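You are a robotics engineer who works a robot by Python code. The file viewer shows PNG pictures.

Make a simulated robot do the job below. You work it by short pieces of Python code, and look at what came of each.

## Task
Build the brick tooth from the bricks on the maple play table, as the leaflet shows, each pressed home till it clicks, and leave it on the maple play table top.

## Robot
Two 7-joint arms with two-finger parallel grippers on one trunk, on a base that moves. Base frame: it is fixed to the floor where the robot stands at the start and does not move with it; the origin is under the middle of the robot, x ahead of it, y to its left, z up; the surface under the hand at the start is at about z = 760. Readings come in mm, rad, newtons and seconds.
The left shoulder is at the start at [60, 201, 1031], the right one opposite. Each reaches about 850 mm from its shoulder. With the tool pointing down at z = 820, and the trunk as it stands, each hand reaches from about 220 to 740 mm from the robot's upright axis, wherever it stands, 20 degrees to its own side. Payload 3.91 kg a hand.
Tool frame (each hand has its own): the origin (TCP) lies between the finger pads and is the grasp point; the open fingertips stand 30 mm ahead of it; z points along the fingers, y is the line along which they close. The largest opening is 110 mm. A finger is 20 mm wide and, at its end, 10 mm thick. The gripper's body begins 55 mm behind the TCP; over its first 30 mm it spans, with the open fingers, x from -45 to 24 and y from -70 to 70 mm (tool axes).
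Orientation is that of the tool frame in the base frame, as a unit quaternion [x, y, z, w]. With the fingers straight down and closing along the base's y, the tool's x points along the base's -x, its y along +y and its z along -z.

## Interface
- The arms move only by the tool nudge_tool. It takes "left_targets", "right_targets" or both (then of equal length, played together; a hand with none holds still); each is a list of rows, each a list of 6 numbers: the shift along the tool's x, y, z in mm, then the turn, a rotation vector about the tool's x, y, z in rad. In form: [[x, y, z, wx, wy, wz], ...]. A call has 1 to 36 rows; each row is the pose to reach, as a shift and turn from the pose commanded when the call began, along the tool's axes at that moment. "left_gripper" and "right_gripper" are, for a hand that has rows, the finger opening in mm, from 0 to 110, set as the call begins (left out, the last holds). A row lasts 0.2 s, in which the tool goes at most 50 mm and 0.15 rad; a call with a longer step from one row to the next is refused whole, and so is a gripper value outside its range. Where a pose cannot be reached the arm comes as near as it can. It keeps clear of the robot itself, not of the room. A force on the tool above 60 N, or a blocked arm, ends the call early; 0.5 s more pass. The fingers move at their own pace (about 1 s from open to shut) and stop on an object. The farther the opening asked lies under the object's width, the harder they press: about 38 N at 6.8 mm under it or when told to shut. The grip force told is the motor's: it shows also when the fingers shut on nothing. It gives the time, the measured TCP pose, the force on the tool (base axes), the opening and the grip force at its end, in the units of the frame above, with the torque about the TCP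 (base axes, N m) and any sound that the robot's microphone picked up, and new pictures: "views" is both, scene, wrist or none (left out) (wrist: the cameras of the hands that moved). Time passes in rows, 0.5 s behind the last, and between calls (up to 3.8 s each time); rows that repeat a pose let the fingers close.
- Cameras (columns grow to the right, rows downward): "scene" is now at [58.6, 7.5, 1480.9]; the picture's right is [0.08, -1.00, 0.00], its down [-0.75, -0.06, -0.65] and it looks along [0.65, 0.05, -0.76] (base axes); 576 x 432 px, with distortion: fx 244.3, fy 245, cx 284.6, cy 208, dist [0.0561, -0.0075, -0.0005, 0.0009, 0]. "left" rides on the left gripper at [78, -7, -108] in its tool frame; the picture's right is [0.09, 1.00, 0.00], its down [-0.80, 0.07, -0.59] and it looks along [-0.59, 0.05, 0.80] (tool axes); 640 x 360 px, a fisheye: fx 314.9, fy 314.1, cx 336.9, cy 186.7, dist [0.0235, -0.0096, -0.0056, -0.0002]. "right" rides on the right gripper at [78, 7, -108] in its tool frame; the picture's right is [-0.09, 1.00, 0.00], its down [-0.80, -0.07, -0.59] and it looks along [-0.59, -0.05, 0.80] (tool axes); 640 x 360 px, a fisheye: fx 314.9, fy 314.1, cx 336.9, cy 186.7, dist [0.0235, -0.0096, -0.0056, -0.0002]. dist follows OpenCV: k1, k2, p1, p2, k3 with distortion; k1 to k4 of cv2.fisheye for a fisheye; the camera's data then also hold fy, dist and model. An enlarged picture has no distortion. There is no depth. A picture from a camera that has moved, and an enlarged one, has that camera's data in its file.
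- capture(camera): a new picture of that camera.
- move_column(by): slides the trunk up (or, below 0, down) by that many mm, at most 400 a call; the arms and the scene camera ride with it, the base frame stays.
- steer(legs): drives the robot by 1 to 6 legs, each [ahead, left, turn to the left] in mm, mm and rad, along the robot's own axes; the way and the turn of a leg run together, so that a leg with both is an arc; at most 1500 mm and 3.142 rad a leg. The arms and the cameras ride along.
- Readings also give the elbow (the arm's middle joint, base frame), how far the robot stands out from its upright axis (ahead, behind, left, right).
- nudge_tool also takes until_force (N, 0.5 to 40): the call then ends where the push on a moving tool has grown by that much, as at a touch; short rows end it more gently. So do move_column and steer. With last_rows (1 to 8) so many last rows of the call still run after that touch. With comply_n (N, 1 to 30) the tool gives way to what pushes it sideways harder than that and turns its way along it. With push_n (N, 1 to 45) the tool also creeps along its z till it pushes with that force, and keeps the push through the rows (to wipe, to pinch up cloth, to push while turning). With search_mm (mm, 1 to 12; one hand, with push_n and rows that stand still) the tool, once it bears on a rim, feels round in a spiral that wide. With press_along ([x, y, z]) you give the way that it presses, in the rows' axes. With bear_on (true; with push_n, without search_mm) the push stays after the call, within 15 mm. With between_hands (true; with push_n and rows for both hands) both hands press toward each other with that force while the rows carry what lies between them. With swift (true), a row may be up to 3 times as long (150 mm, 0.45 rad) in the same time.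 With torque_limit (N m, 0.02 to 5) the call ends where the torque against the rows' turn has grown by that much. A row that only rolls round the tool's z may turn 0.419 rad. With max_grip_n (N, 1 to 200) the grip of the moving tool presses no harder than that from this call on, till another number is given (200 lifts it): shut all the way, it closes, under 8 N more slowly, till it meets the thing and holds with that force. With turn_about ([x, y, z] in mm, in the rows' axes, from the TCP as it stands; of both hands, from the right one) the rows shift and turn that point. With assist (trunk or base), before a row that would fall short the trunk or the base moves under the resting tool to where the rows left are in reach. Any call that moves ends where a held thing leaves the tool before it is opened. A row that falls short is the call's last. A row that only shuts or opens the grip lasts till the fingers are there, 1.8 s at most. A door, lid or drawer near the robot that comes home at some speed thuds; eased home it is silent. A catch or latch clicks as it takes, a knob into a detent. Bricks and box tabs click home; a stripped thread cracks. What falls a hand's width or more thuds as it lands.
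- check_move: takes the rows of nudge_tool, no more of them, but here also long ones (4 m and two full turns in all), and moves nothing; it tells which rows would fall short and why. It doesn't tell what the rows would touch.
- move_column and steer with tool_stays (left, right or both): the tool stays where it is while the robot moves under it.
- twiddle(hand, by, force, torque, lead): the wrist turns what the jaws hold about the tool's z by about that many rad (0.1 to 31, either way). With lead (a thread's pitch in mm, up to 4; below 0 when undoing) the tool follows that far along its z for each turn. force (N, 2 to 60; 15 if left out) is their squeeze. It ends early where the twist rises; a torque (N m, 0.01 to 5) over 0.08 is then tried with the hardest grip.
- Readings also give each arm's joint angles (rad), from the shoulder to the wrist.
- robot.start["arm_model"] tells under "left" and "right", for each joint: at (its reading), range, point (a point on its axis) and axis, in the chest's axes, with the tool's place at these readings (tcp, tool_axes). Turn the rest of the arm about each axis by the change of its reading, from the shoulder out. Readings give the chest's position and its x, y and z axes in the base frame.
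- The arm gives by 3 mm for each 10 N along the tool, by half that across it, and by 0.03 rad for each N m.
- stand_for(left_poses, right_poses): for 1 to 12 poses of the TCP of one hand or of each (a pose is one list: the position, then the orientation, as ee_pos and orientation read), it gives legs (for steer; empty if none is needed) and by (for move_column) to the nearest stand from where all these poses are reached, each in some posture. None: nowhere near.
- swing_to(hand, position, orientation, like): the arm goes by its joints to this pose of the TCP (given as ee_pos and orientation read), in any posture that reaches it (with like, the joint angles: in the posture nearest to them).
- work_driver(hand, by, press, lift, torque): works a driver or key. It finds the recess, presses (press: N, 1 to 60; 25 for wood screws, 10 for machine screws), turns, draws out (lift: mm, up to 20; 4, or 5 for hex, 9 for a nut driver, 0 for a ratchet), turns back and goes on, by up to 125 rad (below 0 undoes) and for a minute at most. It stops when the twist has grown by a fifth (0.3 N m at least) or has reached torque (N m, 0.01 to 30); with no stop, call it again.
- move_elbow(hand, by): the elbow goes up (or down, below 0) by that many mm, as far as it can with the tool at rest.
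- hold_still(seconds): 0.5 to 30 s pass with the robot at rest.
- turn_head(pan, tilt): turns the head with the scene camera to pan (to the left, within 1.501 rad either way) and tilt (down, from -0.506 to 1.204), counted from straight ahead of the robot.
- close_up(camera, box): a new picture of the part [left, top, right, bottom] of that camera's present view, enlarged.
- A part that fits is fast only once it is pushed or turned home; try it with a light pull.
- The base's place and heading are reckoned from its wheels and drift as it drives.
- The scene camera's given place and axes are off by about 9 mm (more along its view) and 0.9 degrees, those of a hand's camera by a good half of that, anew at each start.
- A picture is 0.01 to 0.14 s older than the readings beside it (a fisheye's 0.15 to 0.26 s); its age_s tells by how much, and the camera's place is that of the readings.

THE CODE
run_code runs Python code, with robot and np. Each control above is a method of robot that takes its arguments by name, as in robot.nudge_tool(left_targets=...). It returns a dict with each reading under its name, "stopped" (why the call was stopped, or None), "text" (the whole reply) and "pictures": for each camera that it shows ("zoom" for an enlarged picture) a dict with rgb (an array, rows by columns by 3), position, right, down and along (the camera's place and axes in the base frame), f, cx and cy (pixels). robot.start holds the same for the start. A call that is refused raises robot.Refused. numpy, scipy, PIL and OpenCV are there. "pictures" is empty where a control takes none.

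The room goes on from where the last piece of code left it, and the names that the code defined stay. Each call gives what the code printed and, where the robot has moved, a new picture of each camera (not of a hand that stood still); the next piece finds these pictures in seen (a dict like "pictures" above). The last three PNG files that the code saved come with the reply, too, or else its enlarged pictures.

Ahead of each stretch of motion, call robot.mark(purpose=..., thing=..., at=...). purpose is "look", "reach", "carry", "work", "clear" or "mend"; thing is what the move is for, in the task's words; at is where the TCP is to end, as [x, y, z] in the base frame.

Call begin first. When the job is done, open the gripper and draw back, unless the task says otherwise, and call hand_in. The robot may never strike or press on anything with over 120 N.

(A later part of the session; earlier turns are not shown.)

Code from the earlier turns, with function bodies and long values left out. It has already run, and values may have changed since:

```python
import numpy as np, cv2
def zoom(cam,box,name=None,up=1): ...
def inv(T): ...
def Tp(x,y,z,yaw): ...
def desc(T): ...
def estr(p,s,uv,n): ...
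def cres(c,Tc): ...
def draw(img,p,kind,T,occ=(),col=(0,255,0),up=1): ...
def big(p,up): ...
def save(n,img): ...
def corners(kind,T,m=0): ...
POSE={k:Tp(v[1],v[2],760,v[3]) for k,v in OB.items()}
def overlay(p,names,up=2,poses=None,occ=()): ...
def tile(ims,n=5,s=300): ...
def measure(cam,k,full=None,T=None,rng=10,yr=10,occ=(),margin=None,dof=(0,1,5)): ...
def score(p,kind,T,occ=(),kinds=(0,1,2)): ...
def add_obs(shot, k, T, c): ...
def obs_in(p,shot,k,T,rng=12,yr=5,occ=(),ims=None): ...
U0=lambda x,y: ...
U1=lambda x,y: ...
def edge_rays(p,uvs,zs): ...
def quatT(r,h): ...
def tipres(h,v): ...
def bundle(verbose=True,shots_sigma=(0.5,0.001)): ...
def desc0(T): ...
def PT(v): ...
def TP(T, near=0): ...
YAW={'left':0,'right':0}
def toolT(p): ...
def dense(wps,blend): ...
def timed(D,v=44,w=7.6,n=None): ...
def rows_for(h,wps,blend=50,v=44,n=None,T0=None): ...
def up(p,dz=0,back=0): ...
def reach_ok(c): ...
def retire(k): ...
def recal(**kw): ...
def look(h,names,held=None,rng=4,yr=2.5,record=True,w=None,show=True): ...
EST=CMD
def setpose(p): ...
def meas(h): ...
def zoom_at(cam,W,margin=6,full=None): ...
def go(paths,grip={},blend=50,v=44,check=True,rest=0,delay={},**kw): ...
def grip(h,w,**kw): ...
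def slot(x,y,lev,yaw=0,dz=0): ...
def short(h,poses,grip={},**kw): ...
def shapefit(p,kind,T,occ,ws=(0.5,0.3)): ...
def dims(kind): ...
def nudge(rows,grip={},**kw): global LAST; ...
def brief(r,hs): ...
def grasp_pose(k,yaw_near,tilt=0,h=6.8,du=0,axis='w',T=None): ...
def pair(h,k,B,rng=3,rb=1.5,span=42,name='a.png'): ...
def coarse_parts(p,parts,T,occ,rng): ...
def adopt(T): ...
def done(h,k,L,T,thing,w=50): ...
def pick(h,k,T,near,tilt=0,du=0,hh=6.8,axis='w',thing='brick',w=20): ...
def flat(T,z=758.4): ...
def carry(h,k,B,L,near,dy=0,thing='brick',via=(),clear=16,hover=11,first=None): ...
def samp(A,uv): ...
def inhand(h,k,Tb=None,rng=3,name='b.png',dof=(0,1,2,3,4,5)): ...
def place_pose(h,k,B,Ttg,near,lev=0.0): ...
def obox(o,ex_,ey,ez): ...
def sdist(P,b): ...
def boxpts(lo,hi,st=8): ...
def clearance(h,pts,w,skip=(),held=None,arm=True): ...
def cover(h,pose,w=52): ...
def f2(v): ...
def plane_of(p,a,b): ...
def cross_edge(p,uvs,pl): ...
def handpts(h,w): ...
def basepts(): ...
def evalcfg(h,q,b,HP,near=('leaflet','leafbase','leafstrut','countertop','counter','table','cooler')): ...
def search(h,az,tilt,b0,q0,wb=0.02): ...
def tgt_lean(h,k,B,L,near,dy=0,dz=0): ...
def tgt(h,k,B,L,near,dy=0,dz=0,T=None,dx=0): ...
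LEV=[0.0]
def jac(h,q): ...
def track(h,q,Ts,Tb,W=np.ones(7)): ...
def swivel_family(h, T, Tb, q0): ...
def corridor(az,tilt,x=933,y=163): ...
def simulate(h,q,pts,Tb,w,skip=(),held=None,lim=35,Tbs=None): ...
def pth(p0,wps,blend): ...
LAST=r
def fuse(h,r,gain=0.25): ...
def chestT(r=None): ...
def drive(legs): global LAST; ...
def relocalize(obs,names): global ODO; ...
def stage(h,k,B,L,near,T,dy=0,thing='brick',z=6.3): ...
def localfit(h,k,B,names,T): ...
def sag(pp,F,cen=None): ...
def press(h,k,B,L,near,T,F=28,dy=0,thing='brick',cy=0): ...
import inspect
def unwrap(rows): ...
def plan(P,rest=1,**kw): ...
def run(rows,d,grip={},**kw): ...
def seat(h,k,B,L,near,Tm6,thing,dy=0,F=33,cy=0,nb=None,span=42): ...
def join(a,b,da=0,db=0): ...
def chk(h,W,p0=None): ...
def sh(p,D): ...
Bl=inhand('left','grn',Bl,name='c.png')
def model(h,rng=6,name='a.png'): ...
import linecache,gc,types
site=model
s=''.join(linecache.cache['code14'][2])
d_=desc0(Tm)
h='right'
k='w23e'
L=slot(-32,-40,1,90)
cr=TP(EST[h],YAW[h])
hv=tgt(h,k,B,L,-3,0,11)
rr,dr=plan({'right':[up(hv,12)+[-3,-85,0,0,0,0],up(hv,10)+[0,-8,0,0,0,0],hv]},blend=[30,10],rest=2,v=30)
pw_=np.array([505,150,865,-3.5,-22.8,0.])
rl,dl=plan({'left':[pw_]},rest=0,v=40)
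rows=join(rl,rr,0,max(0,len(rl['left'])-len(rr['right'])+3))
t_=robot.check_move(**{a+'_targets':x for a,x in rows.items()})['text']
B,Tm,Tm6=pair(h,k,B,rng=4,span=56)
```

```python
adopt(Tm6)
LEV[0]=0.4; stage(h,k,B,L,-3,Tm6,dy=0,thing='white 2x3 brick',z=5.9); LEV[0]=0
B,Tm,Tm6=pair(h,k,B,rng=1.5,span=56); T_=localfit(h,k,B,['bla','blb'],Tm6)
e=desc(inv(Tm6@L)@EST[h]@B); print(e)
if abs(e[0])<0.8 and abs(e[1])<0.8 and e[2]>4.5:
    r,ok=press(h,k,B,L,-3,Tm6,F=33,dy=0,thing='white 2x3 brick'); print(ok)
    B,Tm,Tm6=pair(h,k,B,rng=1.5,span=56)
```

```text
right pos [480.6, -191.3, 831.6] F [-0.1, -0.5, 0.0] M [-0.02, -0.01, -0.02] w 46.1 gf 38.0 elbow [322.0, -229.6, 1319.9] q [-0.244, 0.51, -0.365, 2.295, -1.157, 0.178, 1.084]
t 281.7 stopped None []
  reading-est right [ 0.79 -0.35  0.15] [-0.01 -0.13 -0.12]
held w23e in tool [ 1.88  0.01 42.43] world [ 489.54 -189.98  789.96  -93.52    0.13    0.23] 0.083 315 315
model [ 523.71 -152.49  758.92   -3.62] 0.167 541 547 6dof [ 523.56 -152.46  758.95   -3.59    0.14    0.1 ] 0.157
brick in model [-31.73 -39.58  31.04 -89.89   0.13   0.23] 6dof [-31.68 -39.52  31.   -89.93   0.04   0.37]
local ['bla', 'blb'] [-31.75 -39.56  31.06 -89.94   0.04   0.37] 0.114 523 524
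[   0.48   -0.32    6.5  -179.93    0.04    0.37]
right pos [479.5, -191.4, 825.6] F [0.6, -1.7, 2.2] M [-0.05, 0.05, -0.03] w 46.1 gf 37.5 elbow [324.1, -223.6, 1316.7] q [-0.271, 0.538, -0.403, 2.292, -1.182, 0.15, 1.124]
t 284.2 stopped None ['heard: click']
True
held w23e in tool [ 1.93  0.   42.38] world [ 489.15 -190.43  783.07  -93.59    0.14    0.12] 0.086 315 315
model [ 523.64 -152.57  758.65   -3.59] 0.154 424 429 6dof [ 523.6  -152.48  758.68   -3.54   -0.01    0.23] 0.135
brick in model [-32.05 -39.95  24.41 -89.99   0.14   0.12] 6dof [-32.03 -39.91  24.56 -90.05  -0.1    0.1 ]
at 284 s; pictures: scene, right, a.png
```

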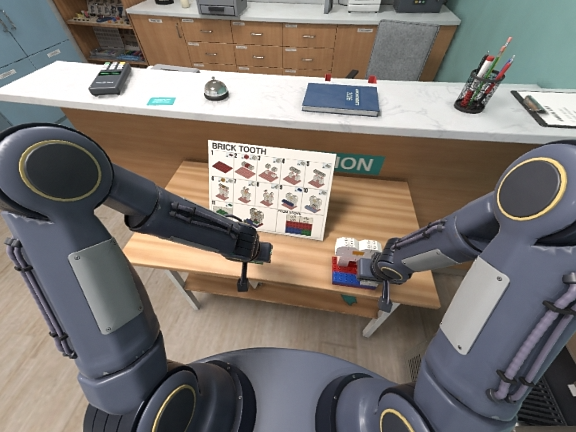

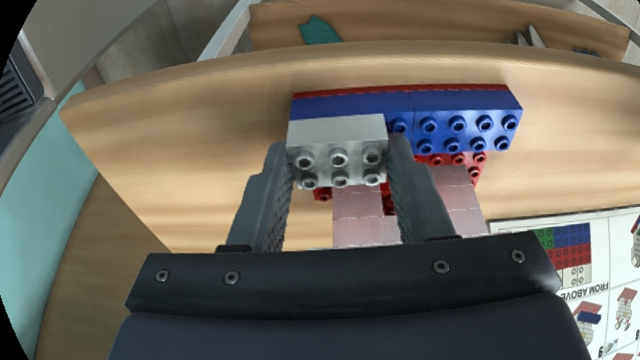

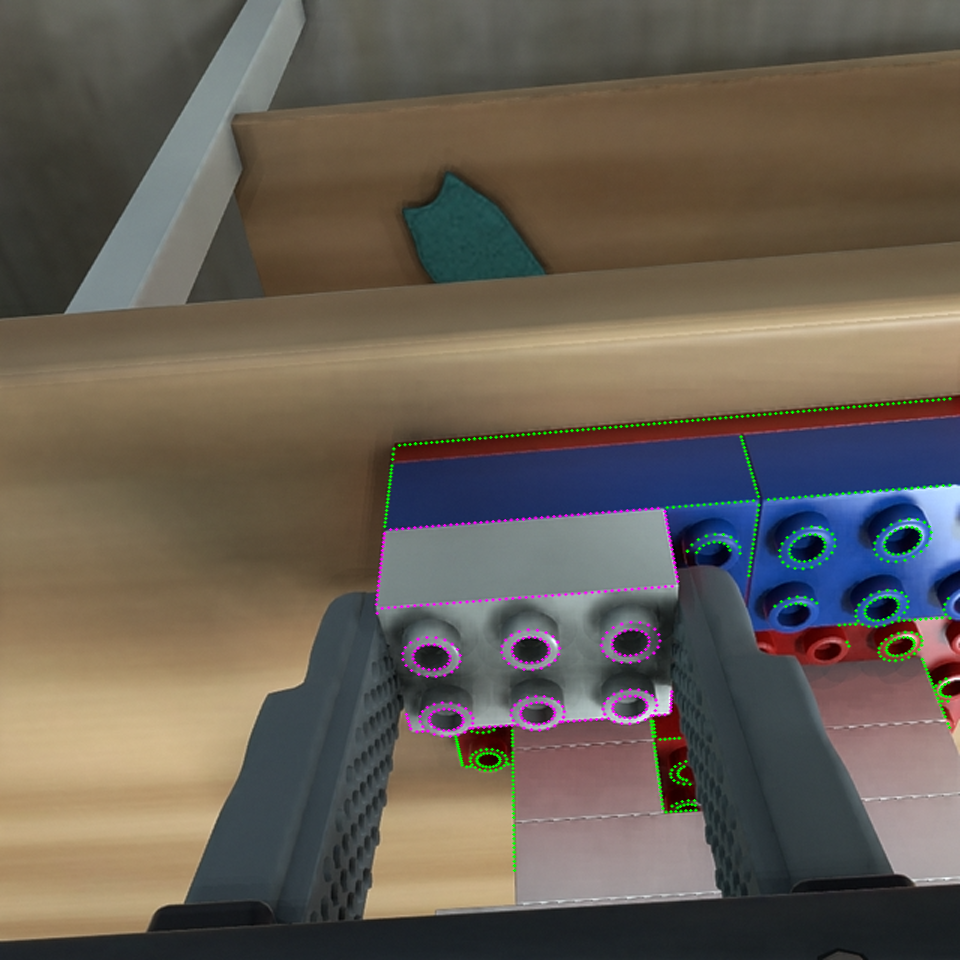

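```python
cr=done(h,k,L,Tm6,'white 2x3 brick',w=64)
rr,dr=plan({'right':[up(cr,36)+[-4,0,0,0,0,0],np.array([475,-410,885,-8,-12,0])]},blend=22,rest=0)
q=simulate('right',LAST['right_joint angles'],dr['right'][1],chestT(),64,skip=(k,),lim=100)
h='left';k='grn'; L=slot(-32,-40,2,90); B=inhand(h,k,Bl,name=None)
cl=TP(EST[h],YAW[h]); hv=tgt(h,k,B,L,-3,0,11); print(cl,hv)
rl,dl=plan({'left':[up(hv,17)+[-2,170,0,0,0,0],up(hv,14)+[0,8,0,0,0,0],hv]},blend=[60,12],rest=2,v=36)
q=simulate('left',LAST['left_joint angles'],dl['left'][1],chestT(),47,skip=(k,),held=(k,B),lim=40)
rows=join(rl,rr,1,0); t_=robot.check_move(**{a+'_targets':x for a,x in rows.items()})['text']; print(t_); assert 'every row' in t_
robot.mark(purpose='carry',thing='green 2x3 plate',at=tgt(h,k,B,L,-3)[:3].round(1).tolist())
r=run(rows,{**dl,**dr})
B,Tm,Tm6=pair(h,k,B,rng=5,span=56)
```

```text
right pos [479.2, -191.4, 825.1] F [-0.4, 0.6, -0.2] M [-0.01, 0.01, 0.02] w 64.4 gf 0.0 elbow [327.3, -224.2, 1316.4] q [-0.272, 0.539, -0.407, 2.293, -1.183, 0.148, 1.127]
t 284.9 stopped None []
  reading-est right [-0.53  0.55  0.45] [0.05 0.13 0.23]
9 every row is in reach
right 9 rows q [ 0.71  0.28  0.08  1.94 -0.38  0.55 -0.24] elbow [ 230. -336. 1313.] margin 0.36 err 0.0
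     [('finger/bla', (13, 0)), ('finger/blb', (13, 0)), ('finger/plate', (32, 0)), ('body/slb', (33, 0)), ('body/slc', (33, 0)), ('body/sld', (33, 0)), ('body/sla', (34, 0)), ('finger/w24a', (40, 2)), ('finger/w23a', (41, 0)), ('finger/w23b', (41, 0))]
held grn in tool [ 7.14  0.05 33.3 ] world [511.44 149.66 831.3   86.12  -0.3    0.19] 0.078 296 299
[505.12 149.97 864.77  -3.56 -22.81  -0.05] [ 482.87 -190.15  847.36   -3.23  -22.81   -0.05]
15 left hand would fall short: row 9, 10, 11, 12, 13, 14, 15 (row 9: the arm would meet the other arm; short by 16.0 mm and 0.0 rad; no clear posture reaches the last pose from here; it does with the base 100.0 mm ahead and 0.0 to the left; with assist the robot looks for a place from which the rows ar
left 13 rows q [-0.77  1.22  0.38  1.44 -1.18  0.97  1.72] elbow [ 385.   69. 1215.] margin 0.41 err 0.0
     [('held/w23e', (6, 12)), ('finger/w23e', (7, 12)), ('finger/bla', (26, 12)), ('held/bla', (26, 12)), ('finger/blb', (27, 12)), ('held/blb', (31, 12)), ('held/w23a', (32, 12)), ('finger/w23a', (33, 11)), ('finger/w24a', (33, 12)), ('held/w24a', (33, 12))]
every row is in reach
left pos [484.0, -190.2, 845.4] F [0.3, -0.6, -0.4] M [0.02, -0.01, -0.03] w 46.5 gf 38.1 elbow [384.4, 68.1, 1214.1] q [-0.773, 1.216, 0.379, 1.445, -1.182, 0.962, 1.726]
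right pos [475.2, -411.3, 884.8] F [0.0, -0.5, -0.4] M [0.02, 0.03, 0.0] w 64.4 gf 0.1 elbow [230.9, -332.9, 1313.7] q [0.682, 0.276, 0.045, 1.948, -0.347, 0.546, -0.274]
t 288.8 stopped None []
  reading-est left [ 0.9   1.5  -1.55] [-0.01  0.01  0.05]
  reading-est right [-0.45  0.39 -0.06] [-0.26 -0.02 -0.04]
held grn in tool [ 7.14  0.08 33.28] world [ 489.41 -190.02  813.52   86.52   -0.38    0.07] 0.093 298 298
model [ 524.23 -150.48  760.95   -3.83] 0.204 880 896 6dof [ 524.53 -150.35  760.82   -3.74   -0.17    0.13] 0.189
brick in model [-32.09 -41.78  52.58  90.35  -0.38   0.07] 6dof [-32.3  -41.76  52.9   90.26  -0.24   0.24]
at 289 s; pictures: scene, right, left, a.png
```

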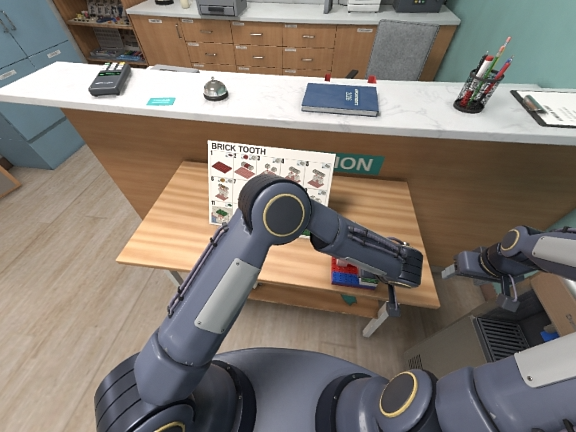

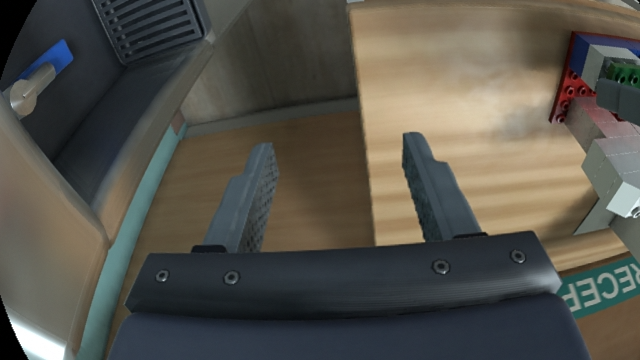

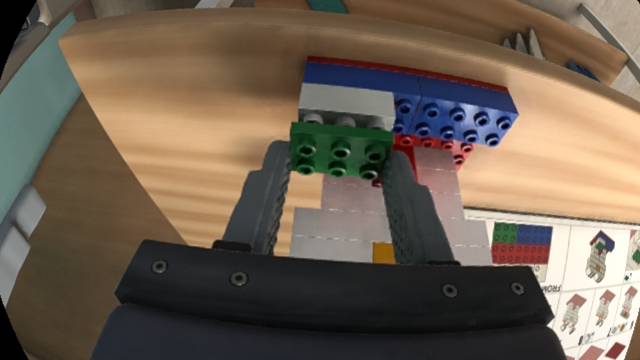

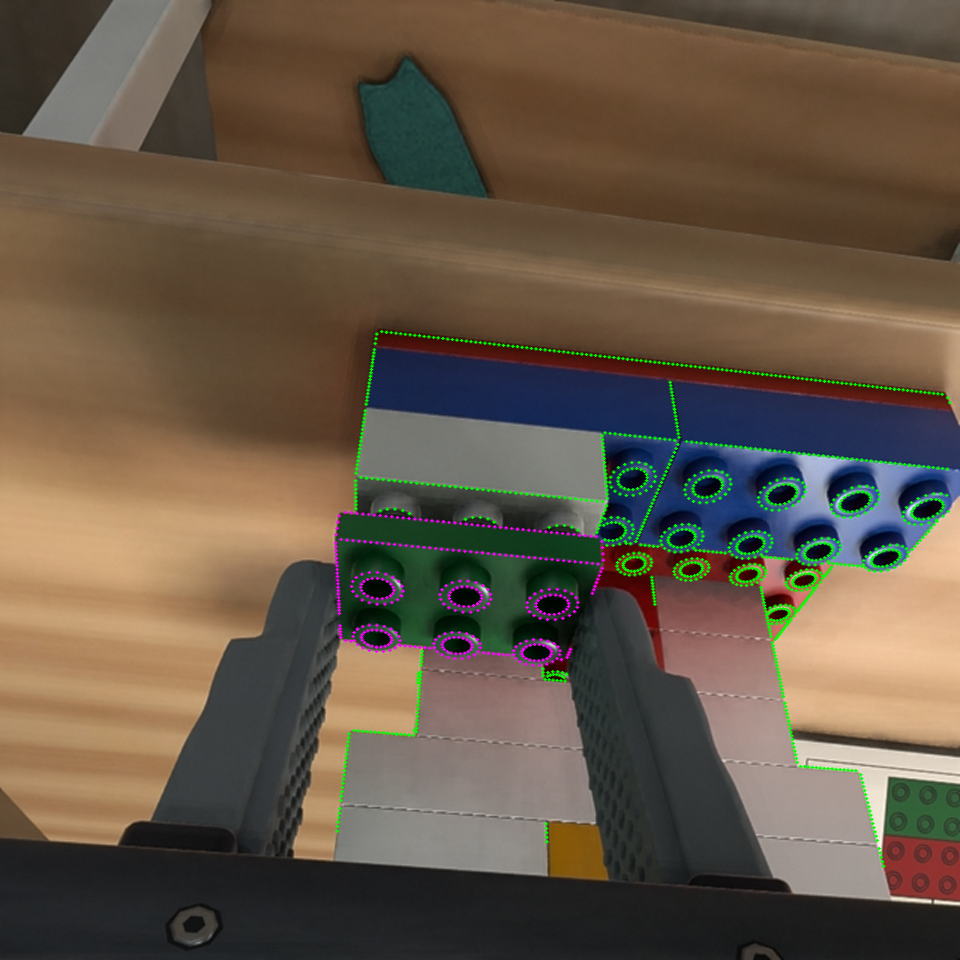

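```python
adopt(Tm6)
LEV[0]=0.4; stage(h,k,B,L,-3,Tm6,dy=-0.7,thing='green 2x3 plate',z=6.0); LEV[0]=0
B,Tm,Tm6=pair(h,k,B,rng=1.5,span=56); T_=localfit(h,k,B,['bla','w23e','blb'],Tm6)
e=desc(inv(Tm6@L)@EST[h]@B); print(e)
```

```text
left pos [482.8, -190.8, 841.7] F [-0.4, 0.4, 0.0] M [-0.01, -0.01, -0.01] w 46.5 gf 37.4 elbow [383.9, 65.5, 1214.8] q [-0.773, 1.22, 0.374, 1.45, -1.187, 0.955, 1.733]
t 289.7 stopped None []
  reading-est left [ 0.34 -0.23 -1.52] [-0.22  0.11 -0.2 ]
held grn in tool [ 7.18  0.07 33.22] world [ 489.79 -189.01  809.99   86.31   -0.28    0.02] 0.089 298 298
model [ 524.57 -151.84  761.33   -4.01] 0.203 850 865 6dof [ 524.84 -151.77  761.3    -3.96   -0.24    0.06] 0.193
brick in model [-32.09 -39.51  48.65  90.31  -0.28   0.02] 6dof [-32.19 -39.52  48.87  90.26  -0.22   0.26]
local ['bla', 'w23e', 'blb'] [-32.17 -39.56  48.81  90.27  -0.22   0.26] 0.104 574 575
[ 0.48  0.19  5.17  0.26 -0.22  0.26]
at 290 s; pictures: scene, left, a.png
```

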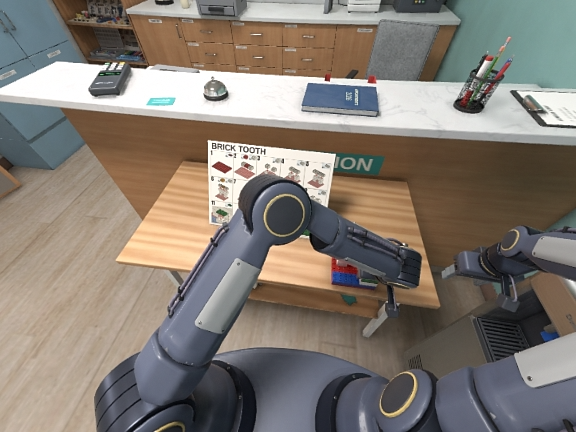

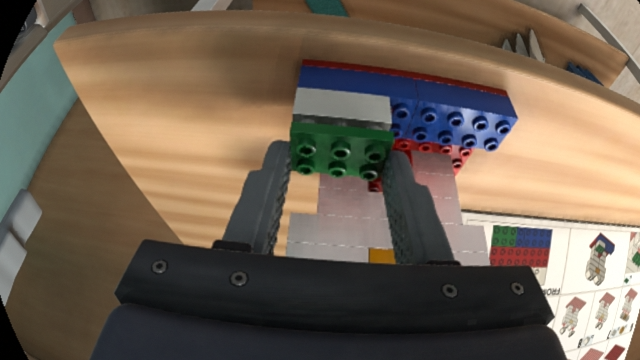

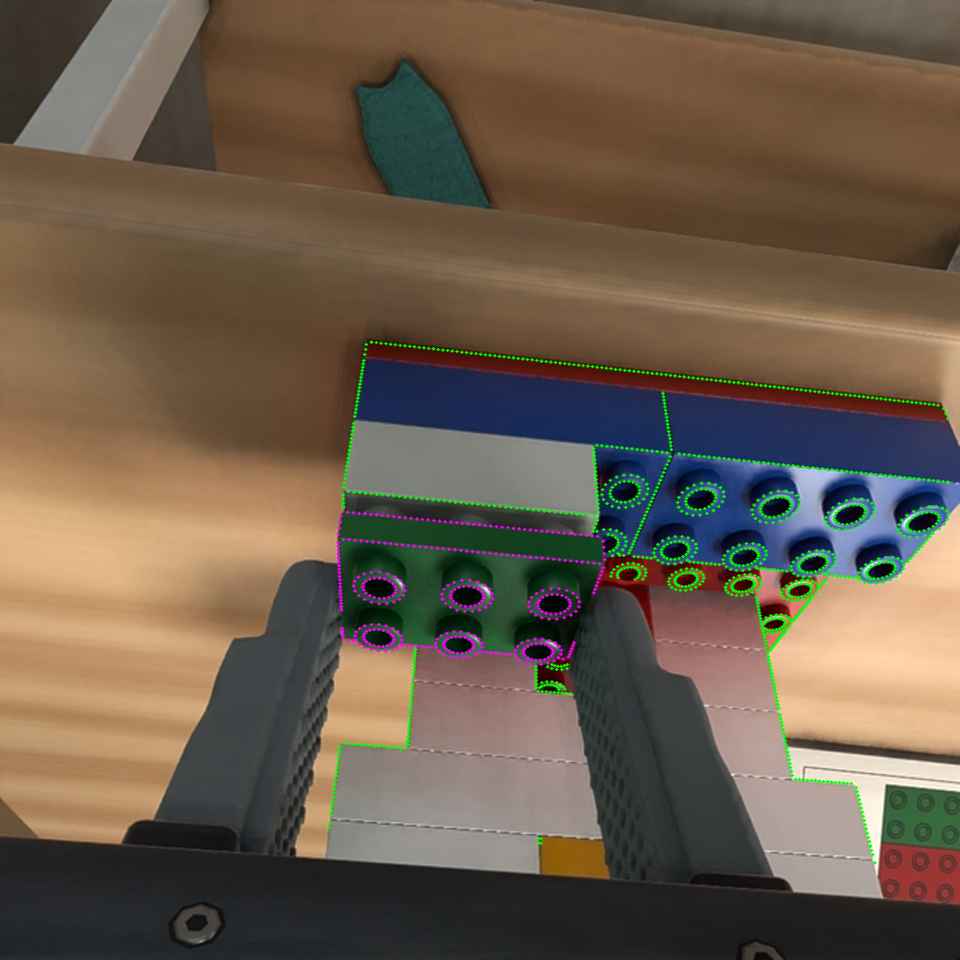

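```python
r,ok=press(h,k,B,L,-3,Tm6,F=33,dy=-0.05,thing='green 2x3 plate'); print(ok)
B,Tm,Tm6=pair(h,k,B,rng=1.5,span=56)
```

```text
left pos [484.0, -191.0, 837.0] F [0.8, 1.5, -0.8] M [-0.11, -0.07, 0.02] w 46.5 gf 38.0 elbow [385.2, 64.6, 1210.6] q [-0.777, 1.229, 0.365, 1.447, -1.192, 0.942, 1.733]
t 292.0 stopped None ['heard: click']
  reading-est left [ 0.72 -0.05 -0.48] [-0.19 -0.01  0.01]
True
held grn in tool [ 7.17  0.07 33.21] world [ 490.23 -189.49  804.3    86.05   -0.28    0.07] 0.095 298 298
model [ 524.75 -151.87  760.87   -3.92] 0.192 795 812 6dof [ 524.98 -151.76  760.74   -3.9    -0.16    0.16] 0.179
brick in model [-31.87 -39.89  43.43  89.97  -0.28   0.07] 6dof [-31.99 -39.89  43.76  89.95  -0.12   0.22]
at 292 s; pictures: scene, left, a.png
```

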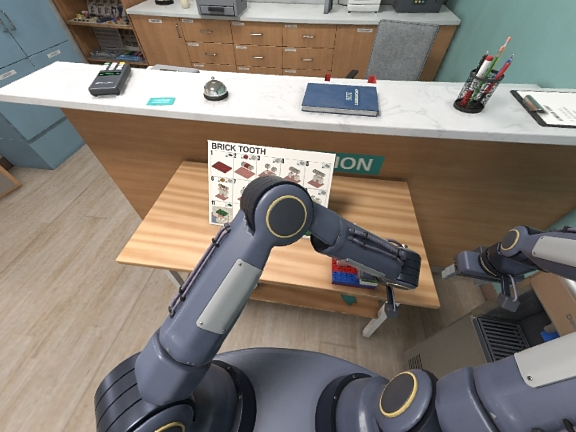

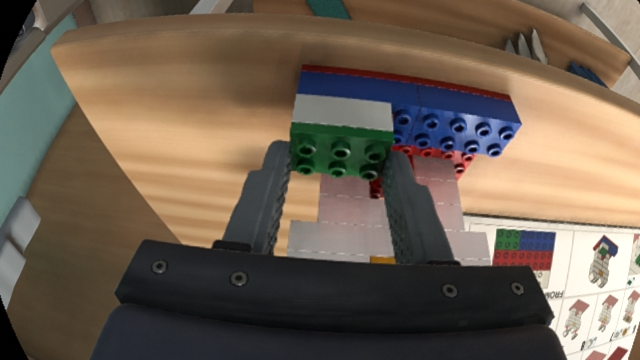

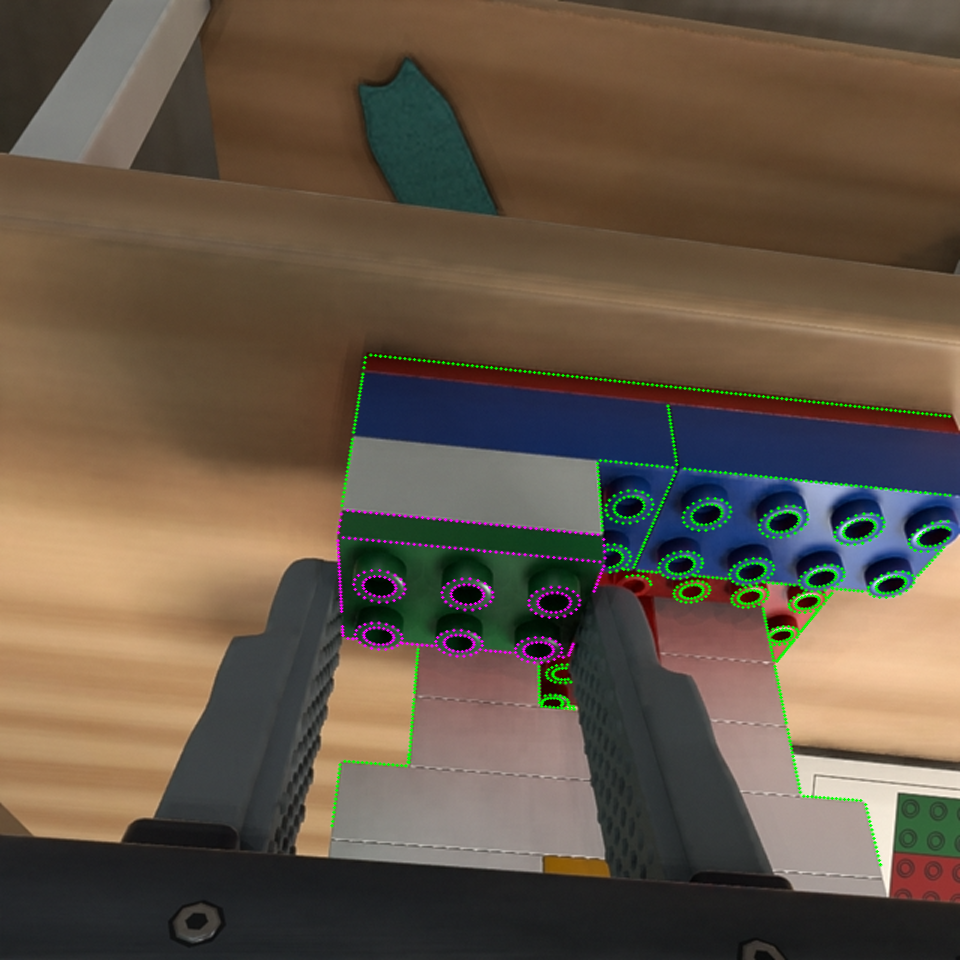

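```python
cl=done(h,k,L,Tm6,'green 2x3 plate',w=68)
pe=np.array([465,130,915,-5,-15,0.])
rl,dl=plan({'left':[up(cl,0,36),pe]},blend=24,rest=1)
q=simulate('left',LAST['left_joint angles'],dl['left'][1],chestT(),68,skip=(k,),lim=45)
robot.mark(purpose='clear',thing='brick tooth',at=pe[:3].round(1).tolist())
r=run(rl,dl)
z=zoom('scene',[320,228,395,298],'y.png',1.3)
z=zoom('scene',[100,120,460,330],'z.png',1.5)
z=zoom('right',[470,10,640,240],'x.png',1.3)
```

```text
left pos [483.8, -190.9, 837.4] F [0.4, -0.3, 0.6] M [0.01, 0.02, 0.04] w 67.5 gf 0.1 elbow [381.6, 66.6, 1210.1] q [-0.777, 1.229, 0.367, 1.447, -1.19, 0.942, 1.731]
t 293.0 stopped None []
  reading-est left [ 0.33  0.07 -0.01] [-0.02  0.1   0.11]
12 every row is in reach
left 11 rows q [-0.07  0.42  0.44  2.23 -1.    0.7   1.18] elbow [ 293.  332. 1323.] margin 0.42 err 0.0
     [('finger/w23e', (12, 0)), ('finger/bla', (26, 0)), ('finger/blb', (26, 0)), ('finger/w23a', (37, 0)), ('finger/w23b', (37, 0)), ('finger/w24a', (37, 0)), ('finger/w24b', (37, 0)), ('finger/w22c', (42, 0)), ('finger/w22d', (42, 0)), ('finger/org', (42, 0))]
left pos [463.1, 127.7, 912.3] F [1.1, 0.2, -0.3] M [0.0, -0.02, -0.01] w 67.5 gf 0.0 elbow [289.8, 331.0, 1321.2] q [-0.087, 0.414, 0.426, 2.239, -1.007, 0.691, 1.196]
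t 295.7 stopped None []
  reading-est left [-0.5  -0.08 -2.39] [ 0.18 -0.14 -0.27]
at 296 s; pictures: scene, left, y.png, z.png, x.png
```

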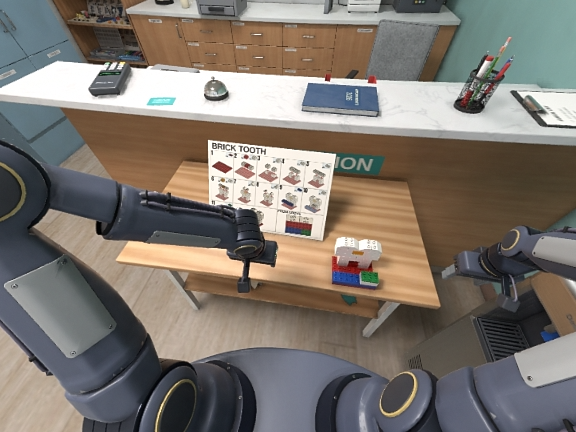

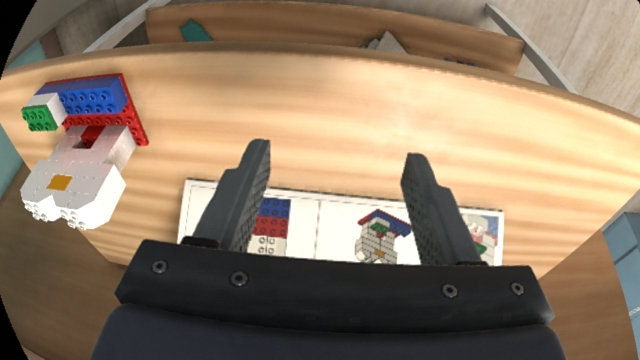

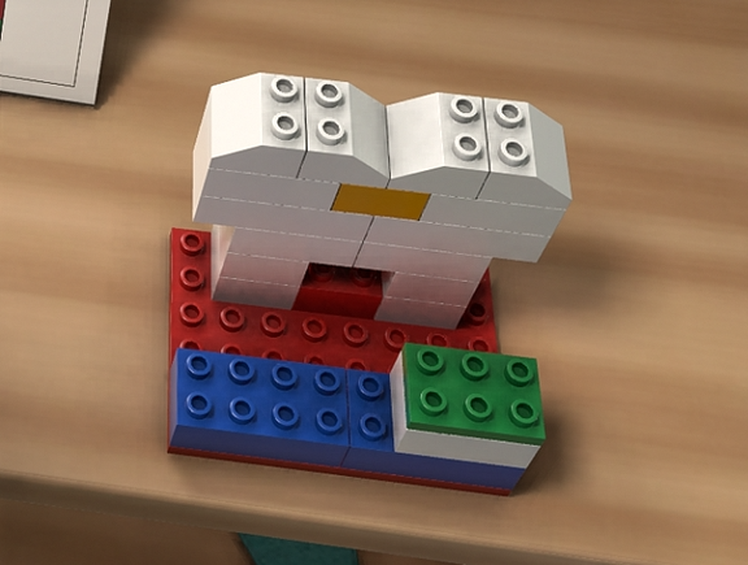

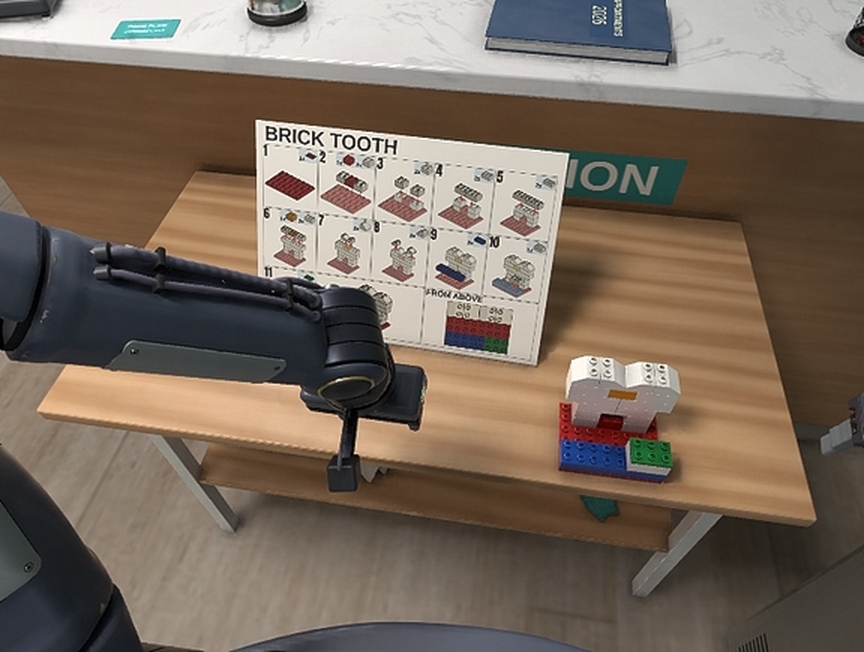

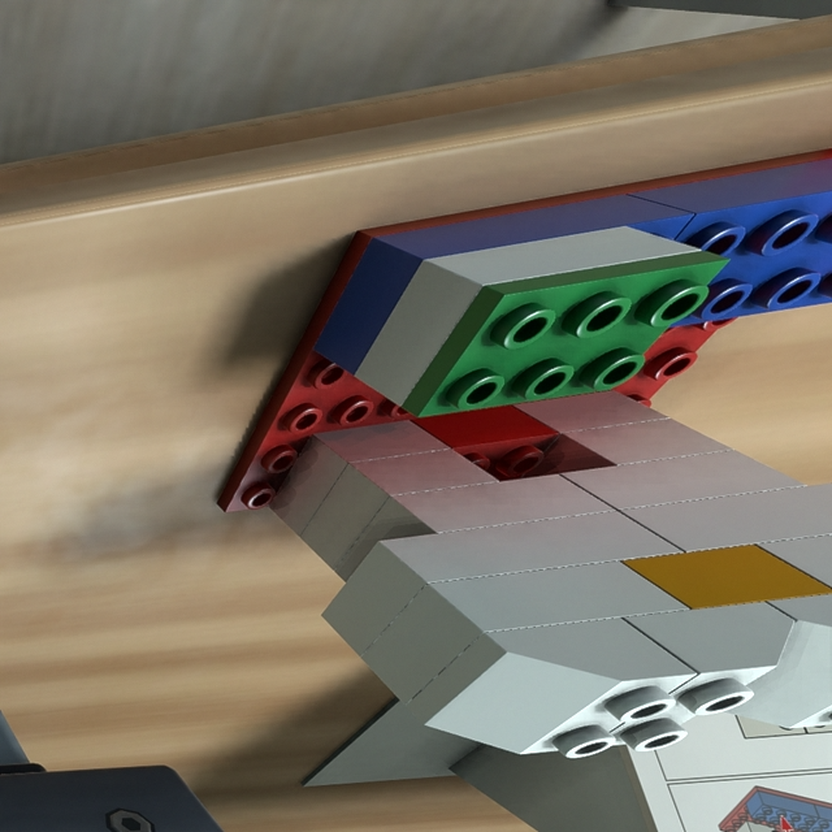

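Request:
hand_in()

```text
Handed in.
```

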